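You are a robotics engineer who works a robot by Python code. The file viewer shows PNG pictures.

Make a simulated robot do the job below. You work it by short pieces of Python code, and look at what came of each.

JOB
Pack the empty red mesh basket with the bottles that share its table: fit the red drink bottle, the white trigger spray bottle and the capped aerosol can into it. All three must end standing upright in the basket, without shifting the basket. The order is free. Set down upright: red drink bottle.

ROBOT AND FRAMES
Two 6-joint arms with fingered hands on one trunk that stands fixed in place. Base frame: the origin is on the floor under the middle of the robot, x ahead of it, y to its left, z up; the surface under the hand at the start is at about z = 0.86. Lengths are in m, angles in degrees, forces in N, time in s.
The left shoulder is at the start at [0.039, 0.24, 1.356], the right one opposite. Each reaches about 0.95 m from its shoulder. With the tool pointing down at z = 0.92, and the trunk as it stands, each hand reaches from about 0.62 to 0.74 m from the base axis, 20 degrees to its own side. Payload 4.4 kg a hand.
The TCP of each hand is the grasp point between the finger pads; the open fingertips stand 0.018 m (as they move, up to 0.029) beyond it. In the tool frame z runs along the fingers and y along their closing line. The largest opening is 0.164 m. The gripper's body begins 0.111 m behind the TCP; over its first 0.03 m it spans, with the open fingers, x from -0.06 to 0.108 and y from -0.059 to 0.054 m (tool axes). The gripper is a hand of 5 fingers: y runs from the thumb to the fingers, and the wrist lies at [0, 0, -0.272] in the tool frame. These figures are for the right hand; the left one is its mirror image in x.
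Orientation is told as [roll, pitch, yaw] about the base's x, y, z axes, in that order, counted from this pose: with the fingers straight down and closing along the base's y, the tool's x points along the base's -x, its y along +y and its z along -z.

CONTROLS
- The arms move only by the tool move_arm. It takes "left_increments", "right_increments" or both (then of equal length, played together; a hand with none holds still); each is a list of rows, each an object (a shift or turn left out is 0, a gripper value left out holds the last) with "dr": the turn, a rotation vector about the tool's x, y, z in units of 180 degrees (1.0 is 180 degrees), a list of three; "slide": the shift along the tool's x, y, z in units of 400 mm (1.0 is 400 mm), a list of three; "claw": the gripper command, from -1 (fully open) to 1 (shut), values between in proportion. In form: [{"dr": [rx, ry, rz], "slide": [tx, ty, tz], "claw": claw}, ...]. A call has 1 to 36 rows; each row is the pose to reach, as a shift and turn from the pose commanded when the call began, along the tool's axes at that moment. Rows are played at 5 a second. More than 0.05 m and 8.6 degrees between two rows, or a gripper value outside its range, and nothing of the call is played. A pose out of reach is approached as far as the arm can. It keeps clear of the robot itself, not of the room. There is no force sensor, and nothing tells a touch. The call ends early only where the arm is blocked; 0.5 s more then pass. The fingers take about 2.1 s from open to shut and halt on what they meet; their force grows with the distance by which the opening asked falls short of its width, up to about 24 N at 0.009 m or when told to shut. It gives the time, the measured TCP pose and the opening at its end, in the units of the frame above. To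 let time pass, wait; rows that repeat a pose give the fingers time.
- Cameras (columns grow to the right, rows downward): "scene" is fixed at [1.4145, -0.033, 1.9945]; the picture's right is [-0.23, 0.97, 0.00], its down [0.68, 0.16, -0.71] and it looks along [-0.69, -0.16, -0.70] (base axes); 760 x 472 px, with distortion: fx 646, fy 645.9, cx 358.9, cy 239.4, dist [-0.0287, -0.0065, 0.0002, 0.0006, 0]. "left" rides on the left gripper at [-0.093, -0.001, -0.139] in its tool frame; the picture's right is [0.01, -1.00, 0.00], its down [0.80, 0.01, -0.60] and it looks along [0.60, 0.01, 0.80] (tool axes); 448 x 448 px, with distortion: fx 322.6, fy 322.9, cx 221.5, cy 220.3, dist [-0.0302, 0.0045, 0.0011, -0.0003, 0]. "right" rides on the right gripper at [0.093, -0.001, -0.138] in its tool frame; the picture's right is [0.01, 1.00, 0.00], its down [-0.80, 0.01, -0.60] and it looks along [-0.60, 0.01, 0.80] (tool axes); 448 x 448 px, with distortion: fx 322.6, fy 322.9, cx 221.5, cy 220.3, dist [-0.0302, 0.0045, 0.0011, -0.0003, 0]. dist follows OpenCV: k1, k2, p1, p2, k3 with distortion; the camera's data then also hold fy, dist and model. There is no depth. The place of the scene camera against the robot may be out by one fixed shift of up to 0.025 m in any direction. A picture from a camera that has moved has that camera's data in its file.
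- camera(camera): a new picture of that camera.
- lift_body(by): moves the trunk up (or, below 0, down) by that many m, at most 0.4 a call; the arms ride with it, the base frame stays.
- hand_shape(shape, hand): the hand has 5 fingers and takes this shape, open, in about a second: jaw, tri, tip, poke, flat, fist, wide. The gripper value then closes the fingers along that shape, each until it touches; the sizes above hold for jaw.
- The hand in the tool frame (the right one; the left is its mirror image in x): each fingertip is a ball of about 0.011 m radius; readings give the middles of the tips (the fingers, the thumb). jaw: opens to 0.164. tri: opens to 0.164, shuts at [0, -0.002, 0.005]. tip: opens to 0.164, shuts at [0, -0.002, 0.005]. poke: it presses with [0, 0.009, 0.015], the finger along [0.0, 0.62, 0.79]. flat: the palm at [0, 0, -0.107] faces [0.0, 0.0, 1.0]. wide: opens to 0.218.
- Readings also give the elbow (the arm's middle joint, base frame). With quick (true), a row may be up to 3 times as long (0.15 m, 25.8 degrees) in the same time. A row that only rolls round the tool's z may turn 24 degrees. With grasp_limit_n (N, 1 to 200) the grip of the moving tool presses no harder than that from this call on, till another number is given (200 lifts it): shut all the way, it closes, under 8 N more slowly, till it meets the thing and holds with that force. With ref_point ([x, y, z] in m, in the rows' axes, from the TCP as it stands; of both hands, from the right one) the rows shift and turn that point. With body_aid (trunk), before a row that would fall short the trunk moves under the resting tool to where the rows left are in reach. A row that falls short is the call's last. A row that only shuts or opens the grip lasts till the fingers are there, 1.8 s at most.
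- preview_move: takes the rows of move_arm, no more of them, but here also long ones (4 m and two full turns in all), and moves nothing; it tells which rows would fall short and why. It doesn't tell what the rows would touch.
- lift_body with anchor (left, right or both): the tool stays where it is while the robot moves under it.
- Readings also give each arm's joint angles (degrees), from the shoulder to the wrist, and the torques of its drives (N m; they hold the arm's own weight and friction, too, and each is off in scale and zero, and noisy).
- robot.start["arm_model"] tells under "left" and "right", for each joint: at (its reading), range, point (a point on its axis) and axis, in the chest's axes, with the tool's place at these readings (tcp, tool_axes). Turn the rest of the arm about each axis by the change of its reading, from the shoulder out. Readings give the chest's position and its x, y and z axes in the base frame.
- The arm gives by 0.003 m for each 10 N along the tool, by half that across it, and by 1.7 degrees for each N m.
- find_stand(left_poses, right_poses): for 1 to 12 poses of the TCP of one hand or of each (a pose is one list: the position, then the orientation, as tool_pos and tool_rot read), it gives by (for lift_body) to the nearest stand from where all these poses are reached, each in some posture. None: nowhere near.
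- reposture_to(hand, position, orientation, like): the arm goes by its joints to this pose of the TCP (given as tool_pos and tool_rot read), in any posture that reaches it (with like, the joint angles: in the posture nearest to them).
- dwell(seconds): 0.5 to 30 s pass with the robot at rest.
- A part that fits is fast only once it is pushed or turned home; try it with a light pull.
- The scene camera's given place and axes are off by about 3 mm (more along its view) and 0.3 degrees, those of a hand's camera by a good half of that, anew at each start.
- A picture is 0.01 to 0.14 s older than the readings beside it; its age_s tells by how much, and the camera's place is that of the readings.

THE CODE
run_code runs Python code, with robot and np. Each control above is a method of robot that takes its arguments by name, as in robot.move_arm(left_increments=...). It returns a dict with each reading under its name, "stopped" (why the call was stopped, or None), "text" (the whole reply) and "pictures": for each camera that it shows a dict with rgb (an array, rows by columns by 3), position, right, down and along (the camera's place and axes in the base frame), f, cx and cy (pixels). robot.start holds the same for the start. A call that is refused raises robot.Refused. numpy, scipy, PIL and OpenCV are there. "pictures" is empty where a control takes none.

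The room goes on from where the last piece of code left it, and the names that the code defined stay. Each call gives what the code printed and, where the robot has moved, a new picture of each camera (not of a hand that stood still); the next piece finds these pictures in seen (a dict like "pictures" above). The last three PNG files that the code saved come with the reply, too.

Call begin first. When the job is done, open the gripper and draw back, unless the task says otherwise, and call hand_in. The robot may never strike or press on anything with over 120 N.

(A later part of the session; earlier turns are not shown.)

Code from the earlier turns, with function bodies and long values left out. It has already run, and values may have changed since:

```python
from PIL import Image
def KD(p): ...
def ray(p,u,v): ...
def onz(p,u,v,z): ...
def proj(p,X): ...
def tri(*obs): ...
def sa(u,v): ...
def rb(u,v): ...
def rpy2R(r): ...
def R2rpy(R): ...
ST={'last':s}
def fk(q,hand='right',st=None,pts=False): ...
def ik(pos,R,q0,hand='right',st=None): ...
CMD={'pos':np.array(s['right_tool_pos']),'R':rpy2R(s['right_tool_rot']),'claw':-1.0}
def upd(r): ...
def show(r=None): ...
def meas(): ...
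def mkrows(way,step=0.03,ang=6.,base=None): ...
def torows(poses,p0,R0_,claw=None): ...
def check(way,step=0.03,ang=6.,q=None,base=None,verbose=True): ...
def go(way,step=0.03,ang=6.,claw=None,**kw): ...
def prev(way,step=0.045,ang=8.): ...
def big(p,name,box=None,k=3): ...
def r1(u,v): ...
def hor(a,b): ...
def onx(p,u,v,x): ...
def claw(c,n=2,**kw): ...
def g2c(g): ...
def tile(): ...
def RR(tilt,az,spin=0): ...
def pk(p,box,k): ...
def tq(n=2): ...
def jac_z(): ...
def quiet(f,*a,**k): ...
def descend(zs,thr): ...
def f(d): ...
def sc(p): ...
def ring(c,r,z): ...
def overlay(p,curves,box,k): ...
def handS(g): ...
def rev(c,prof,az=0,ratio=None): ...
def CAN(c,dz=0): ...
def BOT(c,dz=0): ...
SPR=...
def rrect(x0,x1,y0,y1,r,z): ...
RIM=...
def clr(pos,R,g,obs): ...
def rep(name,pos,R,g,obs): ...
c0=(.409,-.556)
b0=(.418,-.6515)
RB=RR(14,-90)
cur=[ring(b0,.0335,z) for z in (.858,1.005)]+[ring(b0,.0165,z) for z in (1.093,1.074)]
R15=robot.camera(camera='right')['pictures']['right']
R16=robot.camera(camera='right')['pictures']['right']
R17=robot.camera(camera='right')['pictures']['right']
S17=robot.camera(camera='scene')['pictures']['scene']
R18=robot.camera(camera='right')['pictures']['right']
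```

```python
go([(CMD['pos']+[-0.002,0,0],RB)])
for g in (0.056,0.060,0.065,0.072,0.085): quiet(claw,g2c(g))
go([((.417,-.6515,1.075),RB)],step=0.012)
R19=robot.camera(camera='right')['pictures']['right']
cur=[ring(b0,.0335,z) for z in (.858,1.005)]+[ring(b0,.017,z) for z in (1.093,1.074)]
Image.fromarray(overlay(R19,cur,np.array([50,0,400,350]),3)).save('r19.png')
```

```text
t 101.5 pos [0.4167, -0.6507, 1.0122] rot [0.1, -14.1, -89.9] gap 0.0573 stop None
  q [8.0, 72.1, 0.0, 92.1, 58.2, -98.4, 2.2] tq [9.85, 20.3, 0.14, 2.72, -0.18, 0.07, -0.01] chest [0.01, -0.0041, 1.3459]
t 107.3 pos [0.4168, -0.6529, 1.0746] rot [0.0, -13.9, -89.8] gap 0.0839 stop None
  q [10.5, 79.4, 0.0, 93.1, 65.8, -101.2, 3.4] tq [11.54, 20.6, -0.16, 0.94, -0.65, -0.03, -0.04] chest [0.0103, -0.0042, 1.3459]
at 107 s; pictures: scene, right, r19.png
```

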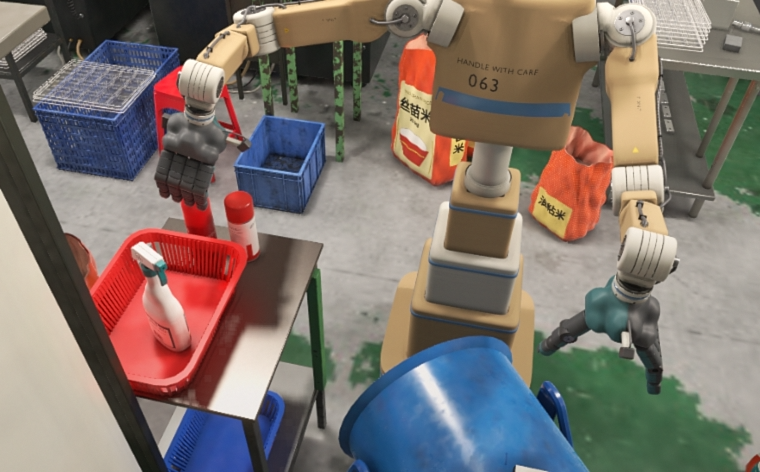

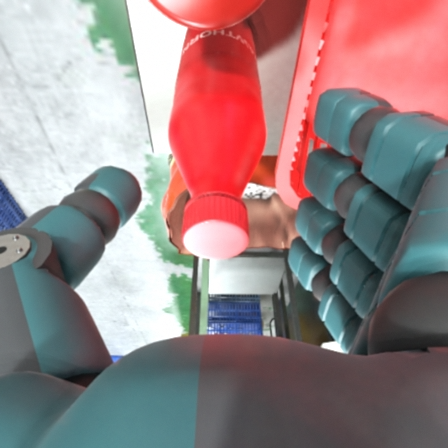

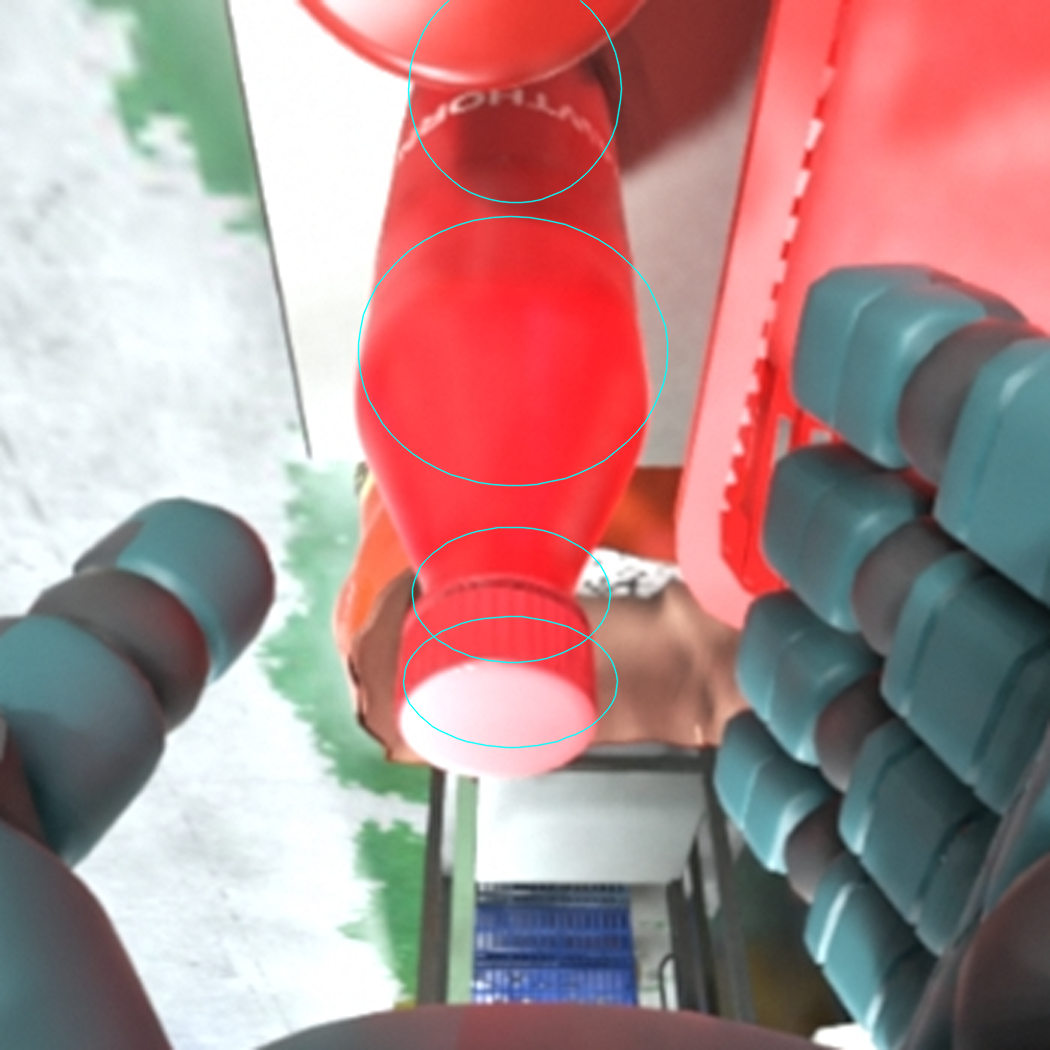

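```python
r19=pk(R19,(50,0),3)
cc=onz(*r19(497,716),1.093);print(cc,np.linalg.norm(onz(*r19(399,716),1.093)-onz(*r19(596,716),1.093)))
b0=tuple(cc[:2])
cur=[ring(b0,.0335,z) for z in (.858,1.005)]+[ring(b0,.0168,z) for z in (1.093,1.074)]
go([((b0[0],b0[1]+0.001,1.071),RB)],step=0.004)
claw(g2c(.046))
R20=robot.camera(camera='right')['pictures']['right']
Image.fromarray(overlay(R20,cur,np.array([50,0,400,350]),3)).save('r20.png');show()
```

```text
[ 0.4159 -0.6594  1.093 ] 0.03274200471052171
t 108.4 pos [0.4158, -0.657, 1.0699] rot [0.0, -13.9, -89.8] gap 0.0839 stop None
  q [10.2, 79.3, 0.0, 92.1, 65.5, -100.5, 2.5] tq [11.35, 21.1, -0.48, 1.31, -0.68, -0.05, -0.05] chest [0.0103, -0.0043, 1.3459]
claw 0.4390243902439025 gap 0.046 tips [[0.0433, 0.0342, 0.0069], [0.0148, 0.0341, 0.007], [-0.0142, 0.0327, 0.0061], [-0.0438, 0.0341, 0.0071], [0.0007, -0.0384, 0.0034]] None
t 109.7 pos [0.4159, -0.6569, 1.0699] rot [0.0, -13.9, -89.8] gap 0.046 stop None
  q [10.2, 79.3, 0.0, 92.1, 65.5, -100.5, 2.5] tq [10.99, 21.5, -0.19, 1.2, -0.57, 0.08, -0.01] chest [0.0103, -0.0043, 1.3459]
at 110 s; pictures: scene, right, r20.png
```

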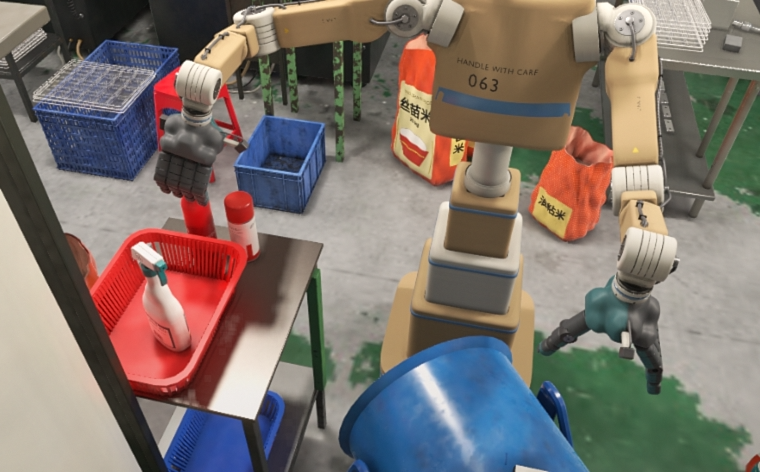

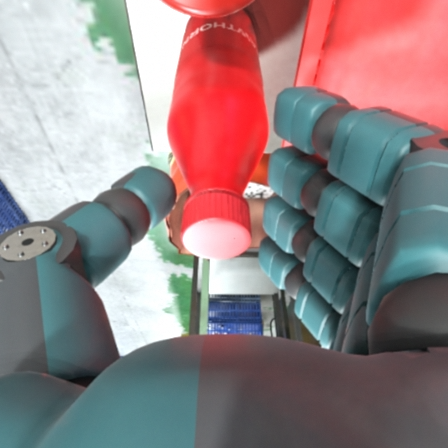

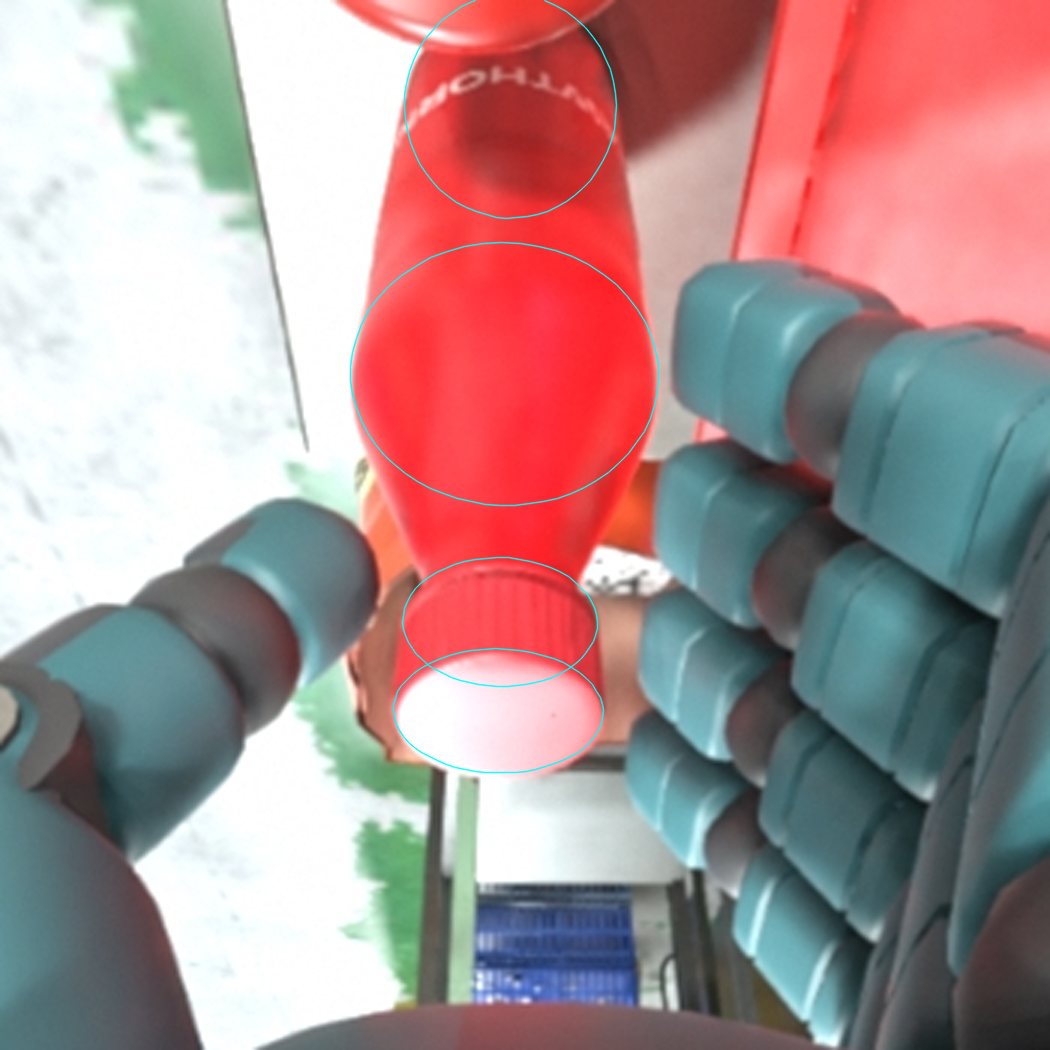

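```python
go([((b0[0]-0.0015,b0[1]+0.001,1.0725),RB)],step=0.004)
for g in (0.036,0.030,0.024,0.018): claw(g2c(g))
claw(1.0);show()
R21=robot.camera(camera='right')['pictures']['right']
go([(CMD['pos']+[0,0,0.02],RB)],step=0.004)
upd(robot.dwell(seconds=1.0));show()
R22=robot.camera(camera='right')['pictures']['right']
Image.fromarray(np.hstack([overlay(R21,cur,np.array([100,0,350,300]),3),overlay(R22,[c+[0,0,.02] for c in cur],np.array([100,0,350,300]),3)])).save('r21.png')
```

```text
t 110.2 pos [0.4152, -0.6584, 1.0733] rot [0.0, -13.9, -89.8] gap 0.046 stop None
  q [9.7, 80.0, 0.0, 92.3, 66.2, -100.0, 2.6] tq [10.24, 21.81, -0.22, 1.32, -0.49, 0.09, -0.01] chest [0.0102, -0.0044, 1.3459]
claw 0.5609756097560976 gap 0.0348 tips [[0.0431, 0.0293, 0.0075], [0.0143, 0.0289, 0.0073], [-0.0142, 0.0283, 0.0068], [-0.0426, 0.0291, 0.0073], [-0.0001, -0.031, 0.0032]] None
claw 0.6341463414634146 gap 0.0282 tips [[0.0433, 0.026, 0.0068], [0.0143, 0.0256, 0.0075], [-0.0142, 0.0262, 0.0064], [-0.043, 0.0259, 0.0078], [0.0005, -0.0281, 0.0028]] None
claw 0.7073170731707317 gap 0.0241 tips [[0.0432, 0.0227, 0.0064], [0.0135, 0.0222, 0.0059], [-0.0143, 0.0212, 0.0058], [-0.0434, 0.0222, 0.0058], [0.0006, -0.0252, 0.003]] None
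claw 0.7804878048780488 gap 0.0233 tips [[0.0432, 0.0206, 0.0064], [0.014, 0.0208, 0.006], [-0.0139, 0.0212, 0.0065], [-0.0429, 0.0208, 0.0056], [0.0, -0.0234, 0.0023]] None
claw 1.0 gap 0.023 tips [[0.0437, 0.02, 0.0054], [0.0141, 0.0202, 0.0055], [-0.0139, 0.0212, 0.0065], [-0.0434, 0.0204, 0.0053], [0.0, -0.0234, 0.0023]] None
t 115.4 pos [0.4152, -0.6585, 1.0729] rot [0.1, -13.9, -89.8] gap 0.023 stop None
  q [9.6, 80.1, 0.0, 92.4, 66.3, -99.9, 2.7] tq [11.03, 21.97, -0.11, 1.06, -0.69, -0.1, -0.02] chest [0.0104, -0.0045, 1.3459]
t 117.2 pos [0.4147, -0.6587, 1.0942] rot [-0.1, -13.9, -89.8] gap 0.023 stop None
  q [10.5, 82.5, 0.0, 92.7, 68.8, -100.9, 3.1] tq [12.87, 23.54, -0.39, 1.37, -1.03, -0.13, 0.03] chest [0.0102, -0.0044, 1.346]
t 118.2 pos [0.4147, -0.6586, 1.0941] rot [0.0, -13.9, -89.8] gap 0.023 stop None
  q [10.5, 82.5, 0.0, 92.7, 68.8, -100.9, 3.1] tq [12.48, 23.5, -0.34, 0.81, -0.91, -0.04, 0.0] chest [0.0101, -0.0044, 1.3461]
at 118 s; pictures: scene, right, r21.png
```

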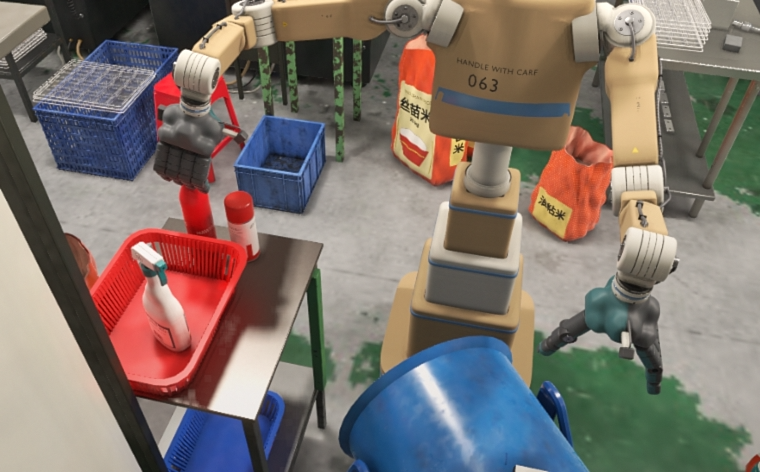

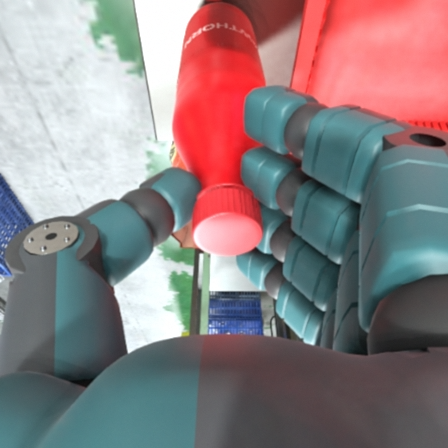

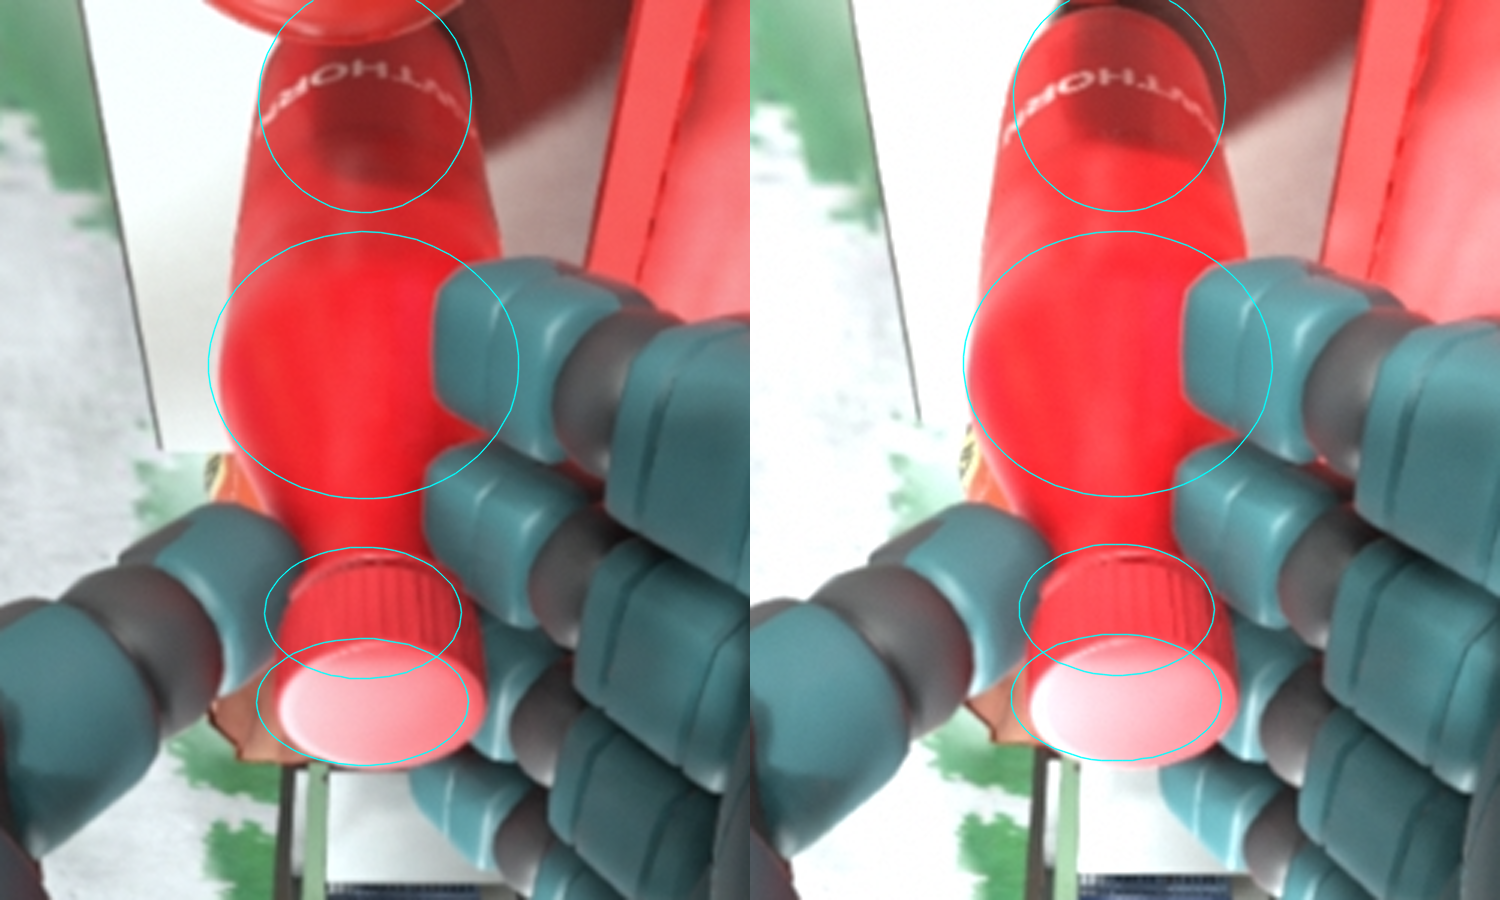

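```python
b1=(.567,-.70);RB1=RR(14,-20)
way=[((.415,-.659,1.205),RB),((.45,-.675,1.21),RR(14,-55)),((*b1,1.205),RB1),((*b1,1.10),RB1)]
check(way)
for p_,R_ in mkrows(way,0.05,20): print(p_,clr(p_,R_,.03,dict(spr=SPR,can=CAN(c0))))
print(clr(np.array([*b1,1.078]),RB1,.07,dict(spr=SPR)))
if prev(way):
    go(way[:1],step=0.012);go(way[1:3],step=0.012,ang=4)
    R23=robot.camera(camera='right')['pictures']['right']
    go(way[3:],step=0.012)
    R24=robot.camera(camera='right')['pictures']['right']
    big(R24,'r24.png',(50,0,400,350),3)
    big(robot.camera(camera='scene')['pictures']['scene'],'s24.png',(70,160,300,400),5)
```

```text
check: err 0.0 maxstep 10.3 min [  15.   63.    0.   47.   45. -113.  -96.] max [ 55.  87.   0.  91.  73. -95.   1.] end [ 43.  63.   0.  51.  50. -95. -93.]
[ 0.4146 -0.6586  1.13  ] {'spr': 0.187, 'can': 0.079}
[ 0.4148 -0.6588  1.1675] {'spr': 0.198, 'can': 0.114}
[ 0.415 -0.659  1.205] {'spr': 0.214, 'can': 0.15}
[ 0.4325 -0.667   1.2075] {'spr': 0.201, 'can': 0.153}
[ 0.45  -0.675  1.21 ] {'spr': 0.178, 'can': 0.158}
[ 0.489  -0.6833  1.2083] {'spr': 0.142, 'can': 0.165}
[ 0.528  -0.6917  1.2067] {'spr': 0.11, 'can': 0.177}
[ 0.567 -0.7    1.205] {'spr': 0.085, 'can': 0.195}
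[ 0.567 -0.7    1.17 ] {'spr': 0.062, 'can': 0.169}
[ 0.567 -0.7    1.135] {'spr': 0.05, 'can': 0.148}
[ 0.567 -0.7    1.1  ] {'spr': 0.042, 'can': 0.131}
{'spr': 0.032}
every row is in reach

t 121.3 pos [0.4141, -0.658, 1.2058] rot [-0.1, -13.9, -89.8] gap 0.023 stop None
  q [21.2, 89.5, 0.0, 89.7, 75.3, -110.5, 0.8] tq [12.69, 24.02, -0.26, 0.01, -0.81, 0.17, 0.07] chest [0.0103, -0.0044, 1.3461]
t 126.2 pos [0.5672, -0.7007, 1.2047] rot [0.1, -14.2, -19.8] gap 0.0229 stop None
  q [52.7, 67.9, 0.0, 51.4, 48.6, -105.8, -93.5] tq [19.99, 19.59, -0.27, 7.2, 0.15, 0.92, 0.03] chest [0.0122, -0.004, 1.347]
t 128.8 pos [0.5672, -0.7, 1.0994] rot [-0.1, -13.7, -19.9] gap 0.0229 stop None
  q [40.6, 64.9, 0.0, 54.8, 52.2, -96.1, -91.2] tq [19.72, 22.55, -0.4, 6.28, 0.27, 0.75, -0.01] chest [0.0119, -0.0041, 1.3471]
at 129 s; pictures: scene, right, r24.png, s24.png
```

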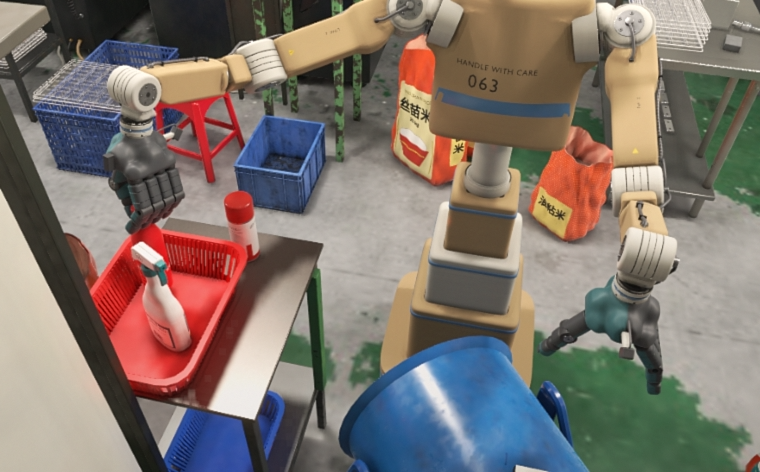

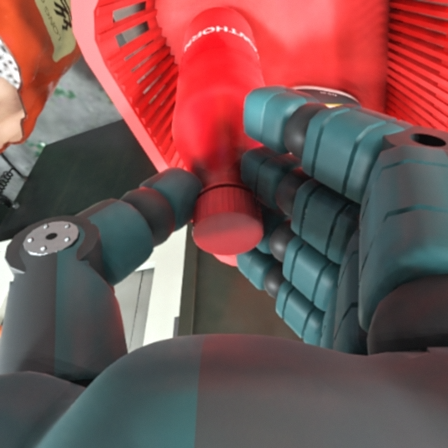

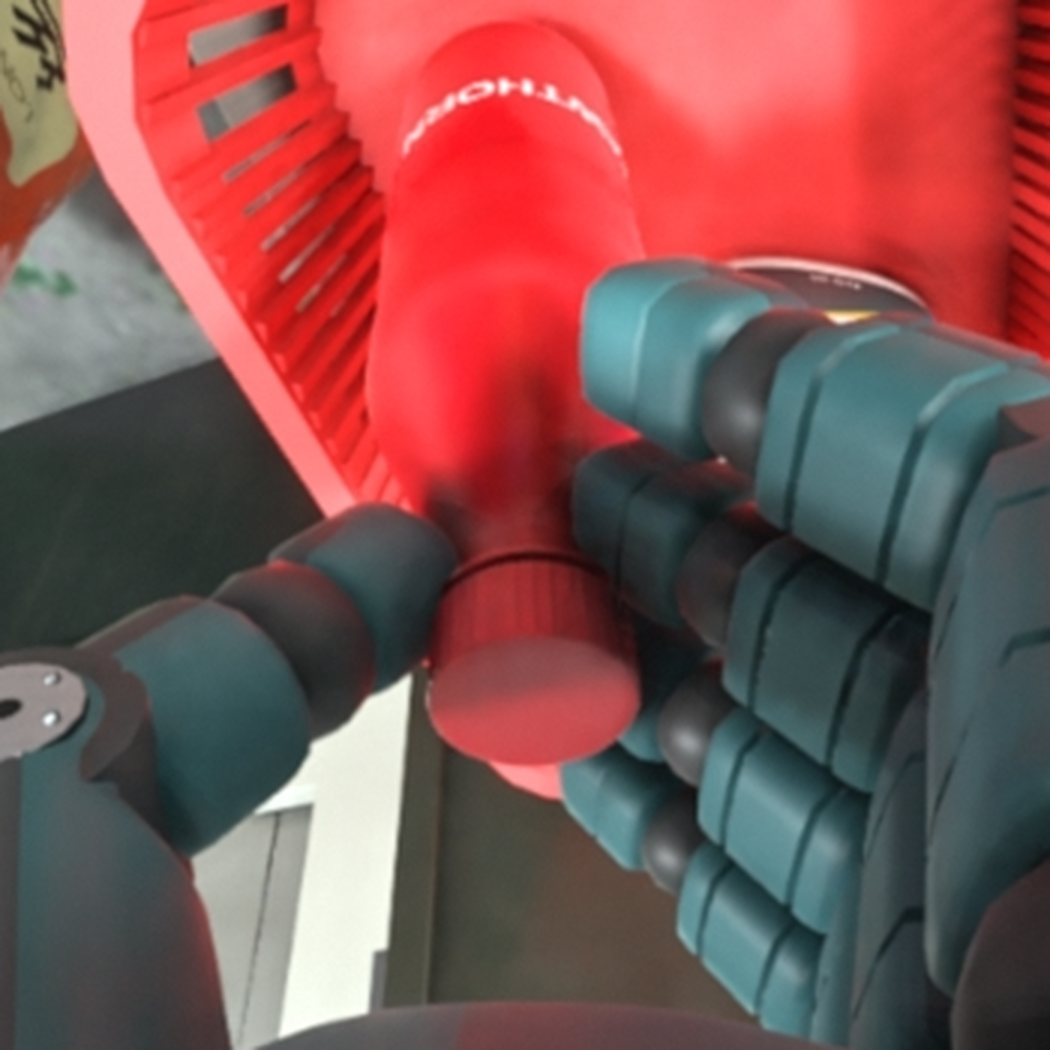

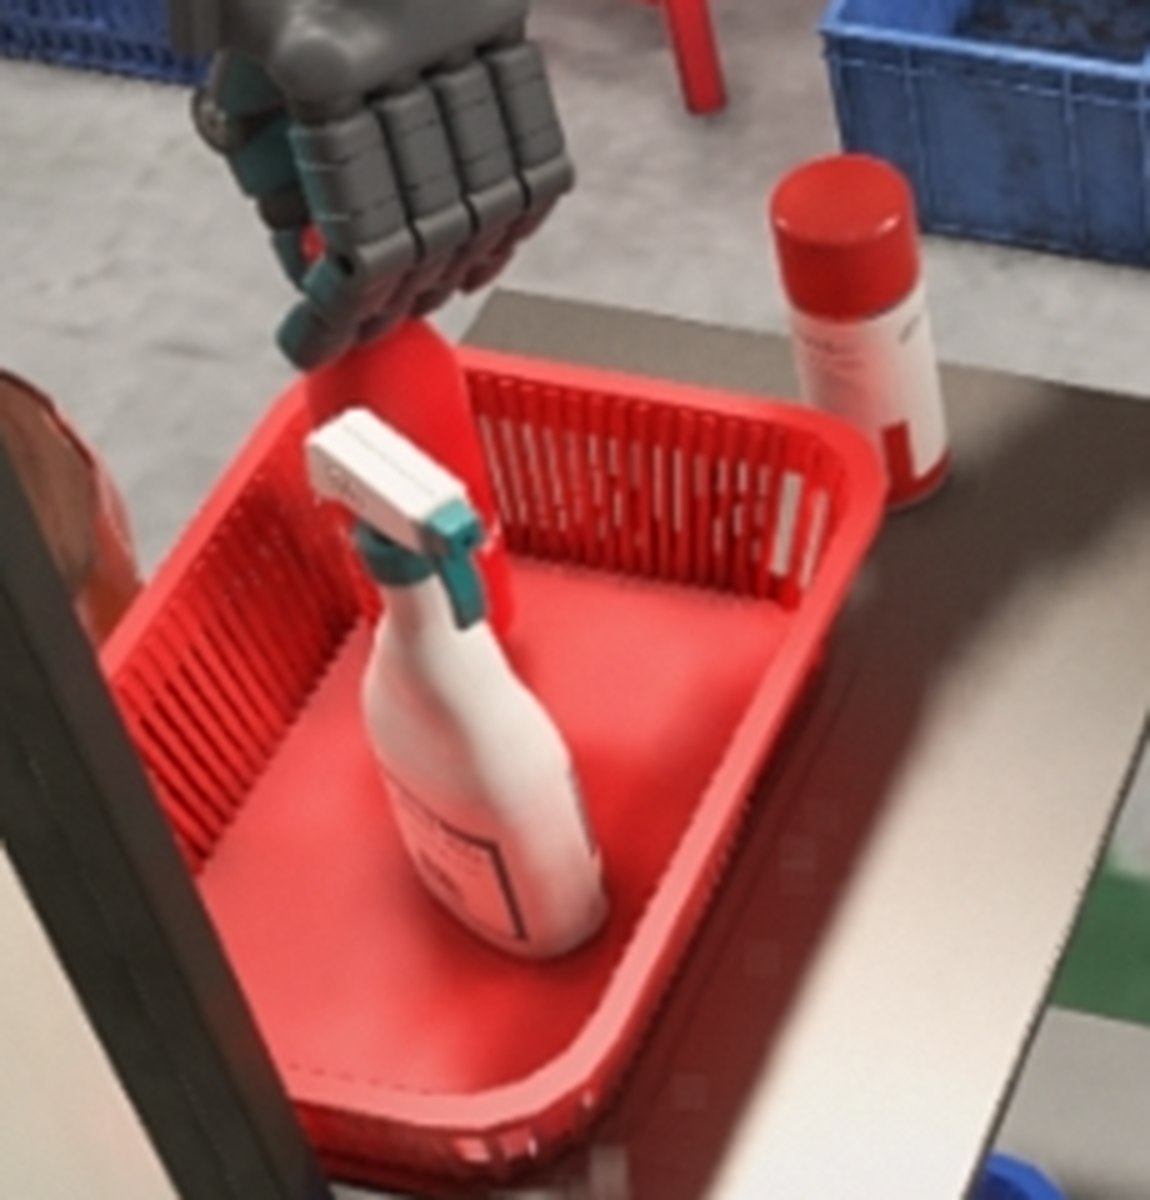

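```python
print(descend([1.090,1.085,1.082,1.080,1.078,1.076,1.074,1.072,1.070],3.8))
R25=robot.camera(camera='right')['pictures']['right']
pp,_=meas();bb=pp[:2]+np.array([0.001,0.002])
cur=[ring(bb,.0335,z+.005) for z in (.862,1.005)]+[ring(bb,.0168,z+.005) for z in (1.093,1.074)]
Image.fromarray(overlay(R25,cur,np.array([50,0,400,350]),3)).save('r25.png')
```

```text
1.09 meas [0.5678, -0.7005, 1.0895] support N 0.0 [19.3 23.1 -0.2  6.6  0.1  0.8 -0. ] gap 0.0229
1.085 meas [0.5673, -0.6998, 1.0851] support N -0.0 [19.4 23.  -0.2  6.7  0.1  0.8  0. ] gap 0.0227
1.082 meas [0.5676, -0.6997, 1.0812] support N -0.3 [19.5 23.2 -0.2  6.6  0.1  0.8  0. ] gap 0.0227
1.08 meas [0.5682, -0.6991, 1.0809] support N 0.1 [19.4 23.  -0.2  6.6  0.1  0.8 -0. ] gap 0.0227
1.078 meas [0.567, -0.7005, 1.0779] support N 0.2 [19.4 22.8 -0.3  6.6  0.1  0.8 -0. ] gap 0.0227
1.076 meas [0.5678, -0.7006, 1.0778] support N 4.0 [17.7 20.8 -0.3  5.7  0.1  0.6 -0. ] gap 0.0227
True
at 139 s; pictures: scene, right, r25.png
```

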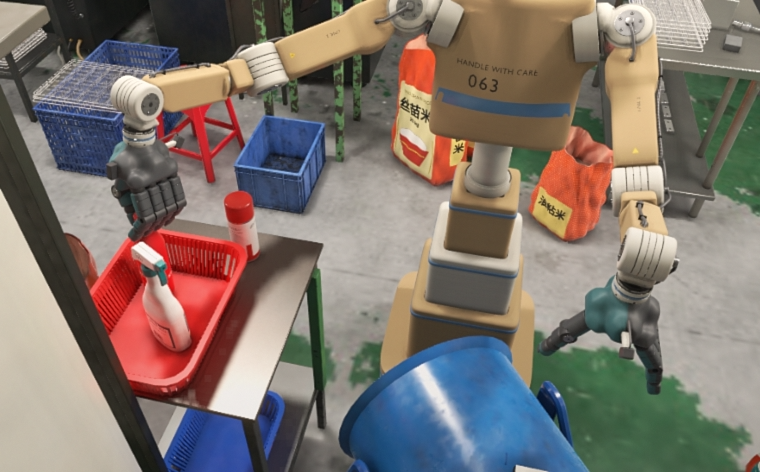

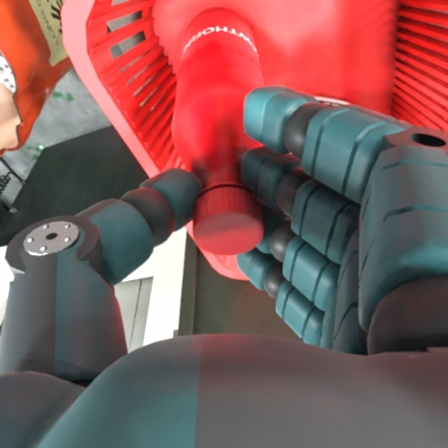

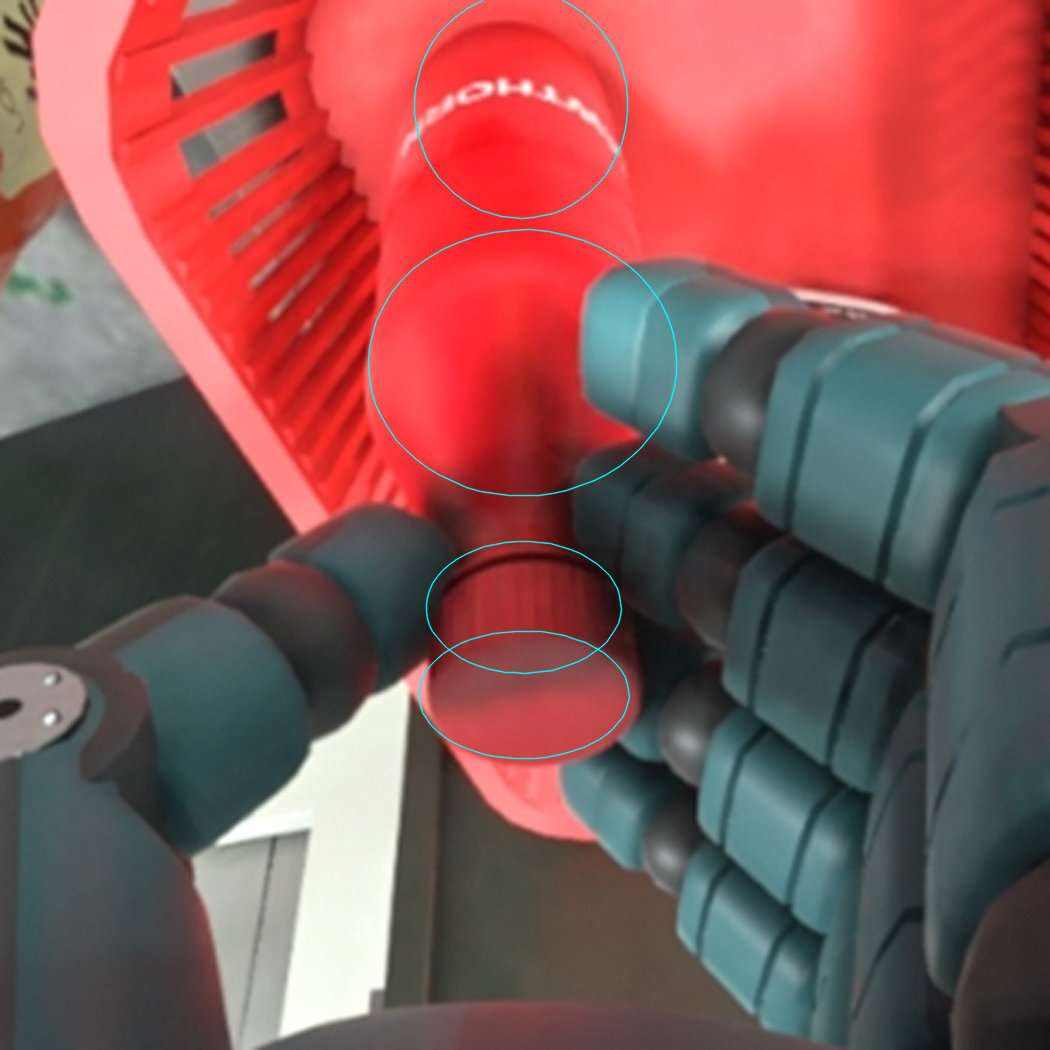

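```python
h=np.array([np.cos(np.radians(-20)),np.sin(np.radians(-20)),0]);c=np.array([-h[1],h[0],0])
go([(CMD['pos']+0.005*h-0.003*c+[0,0,-0.001],RB1)],step=0.002)
for g in (0.024,0.029,0.036,0.046,0.065): quiet(claw,g2c(g))
R26=robot.camera(camera='right')['pictures']['right']
big(R26,'r26.png',(50,0,400,350),3)
way=[(CMD['pos']+[0,0,0.03],RB1),(CMD['pos']+[-0.015,0.005,0.085],RB1)]
if prev(way): go(way,step=0.012)
```

```text
t 139.5 pos [0.5705, -0.704, 1.0769] rot [0.2, -13.6, -19.9] gap 0.0227 stop None
  q [40.5, 63.4, 0.0, 51.7, 51.1, -93.5, -93.1] tq [17.25, 20.02, -0.28, 5.29, 0.08, 0.54, -0.08] chest [0.0111, -0.0042, 1.3475]
every row is in reach

t 145.7 pos [0.5558, -0.7001, 1.16] rot [0.0, -13.9, -19.8] gap 0.0646 stop None
  q [43.9, 68.7, 0.0, 56.7, 54.1, -101.9, -90.5] tq [17.07, 19.33, -0.21, 4.55, 0.07, 0.43, -0.04] chest [0.0102, -0.0035, 1.3465]
at 146 s; pictures: scene, right, r26.png
```

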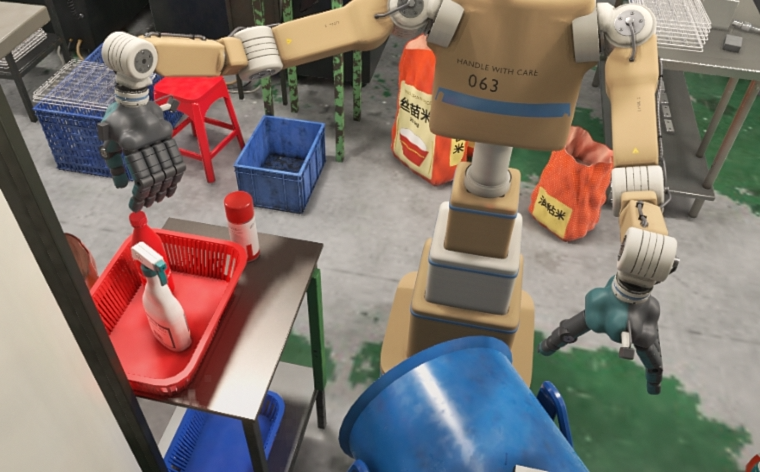

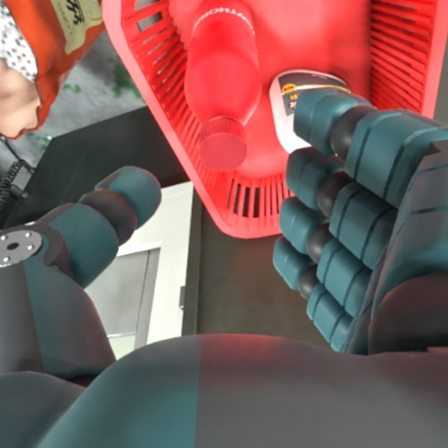

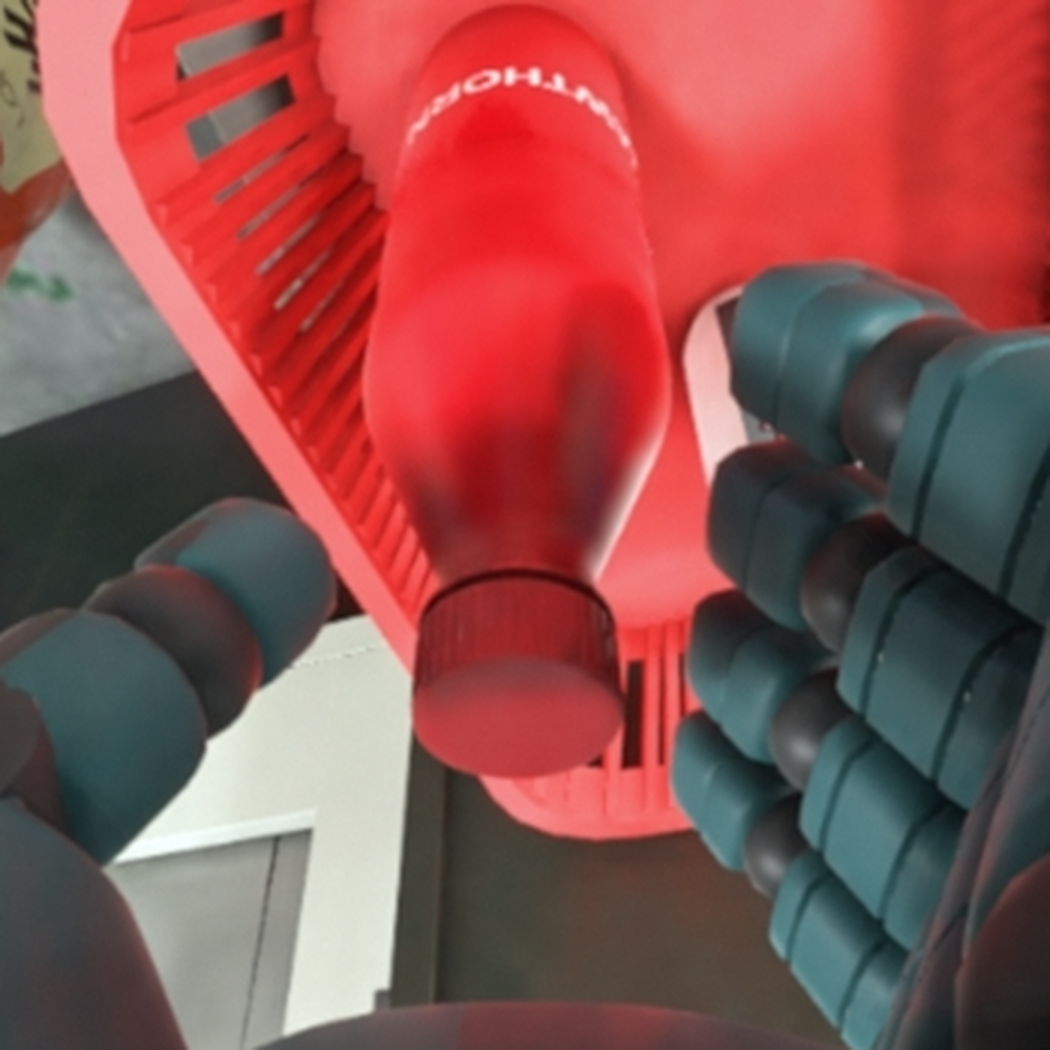

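```python
r26=pk(R26,(50,0),3);b1=tuple(onz(*r26(518,718),1.098)[:2]);print(b1)
qn=ST['last']['right_joint angles']
for t,az in [(6,0),(6,-15),(8,10)]:
  for z in (.972,1.10):
    rep(f'pick can t{t} az{az}',(*c0,z),RR(t,az),.10,dict(can=CAN(c0),rim=RIM,bot=BOT(b1,.005)))
for c1 in [(.565,-.600),(.572,-.603)]:
 for t,az in [(6,-35),(6,-45),(6,-60),(6,-75),(6,-90),(6,-110),(6,-135)]:
  for z in (.978,1.10):
    rep(f'place can t{t} az{az}',(*c1,z),RR(t,az),.082,dict(spr=SPR,rim=RIM,bot=BOT(b1,.005)))
```

```text
(np.float64(0.5736670774969395), np.float64(-0.7054294277150661))
pick can t6 az0 (0.409, -0.556, 0.972) {'can': 0.013, 'rim': 0.026, 'bot': 0.13} [  0.  72.  99.  71. -87. -81.] 0.0
pick can t6 az0 (0.409, -0.556, 1.1) {'can': 0.056, 'rim': 0.125, 'bot': 0.153} [  1.  93. 102.  92. -84. -78.] 0.0
pick can t6 az-15 (0.409, -0.556, 0.972) {'can': 0.013, 'rim': 0.007, 'bot': 0.142} [  1.  71. 100.  69. -88. -65.] 0.0
pick can t6 az-15 (0.409, -0.556, 1.1) {'can': 0.056, 'rim': 0.121, 'bot': 0.169} [  2.  92. 103.  90. -86. -61.] 0.0
pick can t8 az10 (0.409, -0.556, 0.972) {'can': 0.013, 'rim': 0.033, 'bot': 0.118} [ -2.  74. 100.  74. -82. -91.] 0.0
pick can t8 az10 (0.409, -0.556, 1.1) {'can': 0.056, 'rim': 0.125, 'bot': 0.143} [ -5. 100. 102.  99. -75. -89.] 0.0
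place can t6 az-35 (0.565, -0.6, 0.978) {'spr': 0.03, 'rim': 0.0, 'bot': 0.02} [ 36.  50.  60.  41. -98. -68.] 0.0
place can t6 az-35 (0.565, -0.6, 1.1) {'spr': 0.045, 'rim': 0.111, 'bot': 0.041} [  44.   57.   64.   45. -110.  -66.] 0.0
place can t6 az-45 (0.565, -0.6, 0.978) {'spr': 0.022, 'rim': 0.001, 'bot': 0.022} [ 36.  50.  60.  40. -98. -58.] 0.0
place can t6 az-45 (0.565, -0.6, 1.1) {'spr': 0.037, 'rim': 0.111, 'bot': 0.051} [  44.   56.   63.   44. -111.  -56.] 0.0
place can t6 az-60 (0.565, -0.6, 0.978) {'spr': 0.015, 'rim': 0.005, 'bot': 0.03} [ 37.  49.  59.  38. -99. -44.] 0.0
place can t6 az-60 (0.565, -0.6, 1.1) {'spr': 0.03, 'rim': 0.112, 'bot': 0.065} [  45.   55.   63.   41. -112.  -42.] 0.0
place can t6 az-75 (0.565, -0.6, 0.978) {'spr': 0.016, 'rim': 0.013, 'bot': 0.038} [  39.   48.   57.   36. -100.  -29.] 0.0
place can t6 az-75 (0.565, -0.6, 1.1) {'spr': 0.024, 'rim': 0.113, 'bot': 0.064} [  46.   54.   61.   39. -113.  -28.] 0.0
place can t6 az-90 (0.565, -0.6, 0.978) {'spr': 0.023, 'rim': 0.014, 'bot': 0.029} [  40.   47.   55.   34. -101.  -15.] 0.0
place can t6 az-90 (0.565, -0.6, 1.1) {'spr': 0.024, 'rim': 0.116, 'bot': 0.046} [  48.   53.   59.   37. -114.  -14.] 0.0
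place can t6 az-110 (0.565, -0.6, 0.978) {'spr': 0.028, 'rim': 0.017, 'bot': 0.006} [  43.   47.   51.   32. -102.    3.] 0.0
place can t6 az-110 (0.565, -0.6, 1.1) {'spr': 0.032, 'rim': 0.12, 'bot': 0.024} [  50.   52.   55.   34. -115.    4.] 0.0
place can t6 az-135 (0.565, -0.6, 0.978) {'spr': 0.014, 'rim': 0.025, 'bot': -0.012} [  46.   46.   45.   31. -102.   26.] 0.0
place can t6 az-135 (0.565, -0.6, 1.1) {'spr': 0.021, 'rim': 0.123, 'bot': 0.009} [  53.   51.   49.   32. -115.   26.] 0.001
place can t6 az-35 (0.572, -0.603, 0.978) {'spr': 0.022, 'rim': 0.003, 'bot': 0.014} [ 38.  50.  57.  40. -97. -69.] 0.0
place can t6 az-35 (0.572, -0.603, 1.1) {'spr': 0.037, 'rim': 0.112, 'bot': 0.035} [  45.   56.   61.   44. -109.  -68.] 0.0
place can t6 az-45 (0.572, -0.603, 0.978) {'spr': 0.015, 'rim': 0.004, 'bot': 0.018} [ 38.  49.  57.  39. -98. -59.] 0.0
place can t6 az-45 (0.572, -0.603, 1.1) {'spr': 0.03, 'rim': 0.112, 'bot': 0.045} [  46.   55.   61.   42. -110.  -58.] 0.0
place can t6 az-60 (0.572, -0.603, 0.978) {'spr': 0.008, 'rim': 0.008, 'bot': 0.024} [ 39.  48.  56.  37. -99. -45.] 0.0
place can t6 az-60 (0.572, -0.603, 1.1) {'spr': 0.022, 'rim': 0.112, 'bot': 0.059} [  47.   54.   60.   40. -111.  -44.] 0.0
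place can t6 az-75 (0.572, -0.603, 0.978) {'spr': 0.009, 'rim': 0.016, 'bot': 0.033} [ 40.  48.  54.  35. -99. -30.] 0.0
place can t6 az-75 (0.572, -0.603, 1.1) {'spr': 0.016, 'rim': 0.114, 'bot': 0.066} [  48.   53.   58.   37. -112.  -30.] 0.0
place can t6 az-90 (0.572, -0.603, 0.978) {'spr': 0.017, 'rim': 0.02, 'bot': 0.031} [  42.   47.   51.   33. -100.  -16.] 0.0
place can t6 az-90 (0.572, -0.603, 1.1) {'spr': 0.017, 'rim': 0.117, 'bot': 0.048} [  50.   52.   56.   35. -113.  -16.] 0.0
place can t6 az-110 (0.572, -0.603, 0.978) {'spr': 0.02, 'rim': 0.023, 'bot': 0.008} [  45.   46.   47.   31. -101.    2.] 0.0
place can t6 az-110 (0.572, -0.603, 1.1) {'spr': 0.024, 'rim': 0.122, 'bot': 0.025} [  52.   51.   52.   32. -113.    2.] 0.0
place can t6 az-135 (0.572, -0.603, 0.978) {'spr': 0.007, 'rim': 0.03, 'bot': -0.012} [  49.   46.   40.   29. -101.   24.] 0.0
place can t6 az-135 (0.572, -0.603, 1.1) {'spr': 0.014, 'rim': 0.124, 'bot': 0.006} [  55.   51.   46.   30. -114.   25.] 0.0
at 146 s; pictures: none, as the robot has not moved
```

```python
RC=RR(7,0)
way=[((0.47,-0.63,1.16),RR(12,-10)),((*c0,1.13),RC),((*c0,1.06),RC)]
check(way)
print(min(min(clr(p_,R_,.11,dict(spr=SPR,can=CAN(c0),bot=BOT(b1,.005))).values()) for p_,R_ in mkrows(way)))
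if prev(way):
    go(way[:2],step=0.025,claw=g2c(.105));go(way[2:],step=0.015)
    R27=robot.camera(camera='right')['pictures']['right']
    cur=[ring(c0,.033,z) for z in (.858,.985,1.024)]
    Image.fromarray(overlay(R27,cur,np.array([50,0,400,350]),3)).save('r27.png')
```

```text
check: err 0.0 maxstep 8.0 min [  -3.   71.    0.   63.   59. -102.  -89.] max [ 39. 104.   0. 103. 101. -77. -77.] end [ -1.  88.   0. 103.  86. -82. -77.]
0.028
every row is in reach

t 148.2 pos [0.4148, -0.5564, 1.1298] rot [-0.2, -6.6, -0.1] gap 0.1029 stop None
  q [-4.4, 105.8, 0.0, 102.6, 102.9, -75.4, -78.7] tq [9.51, 18.28, 0.01, -3.07, 0.21, 0.09, -0.02] chest [0.0093, -0.004, 1.3465]
t 150.3 pos [0.4106, -0.5554, 1.0584] rot [0.1, -6.9, 0.0] gap 0.1029 stop None
  q [-4.1, 92.3, 0.0, 104.1, 89.6, -78.3, -76.8] tq [8.66, 19.51, -0.37, -0.63, 0.21, 0.29, -0.02] chest [0.0091, -0.0038, 1.3465]
at 150 s; pictures: scene, right, r27.png
```

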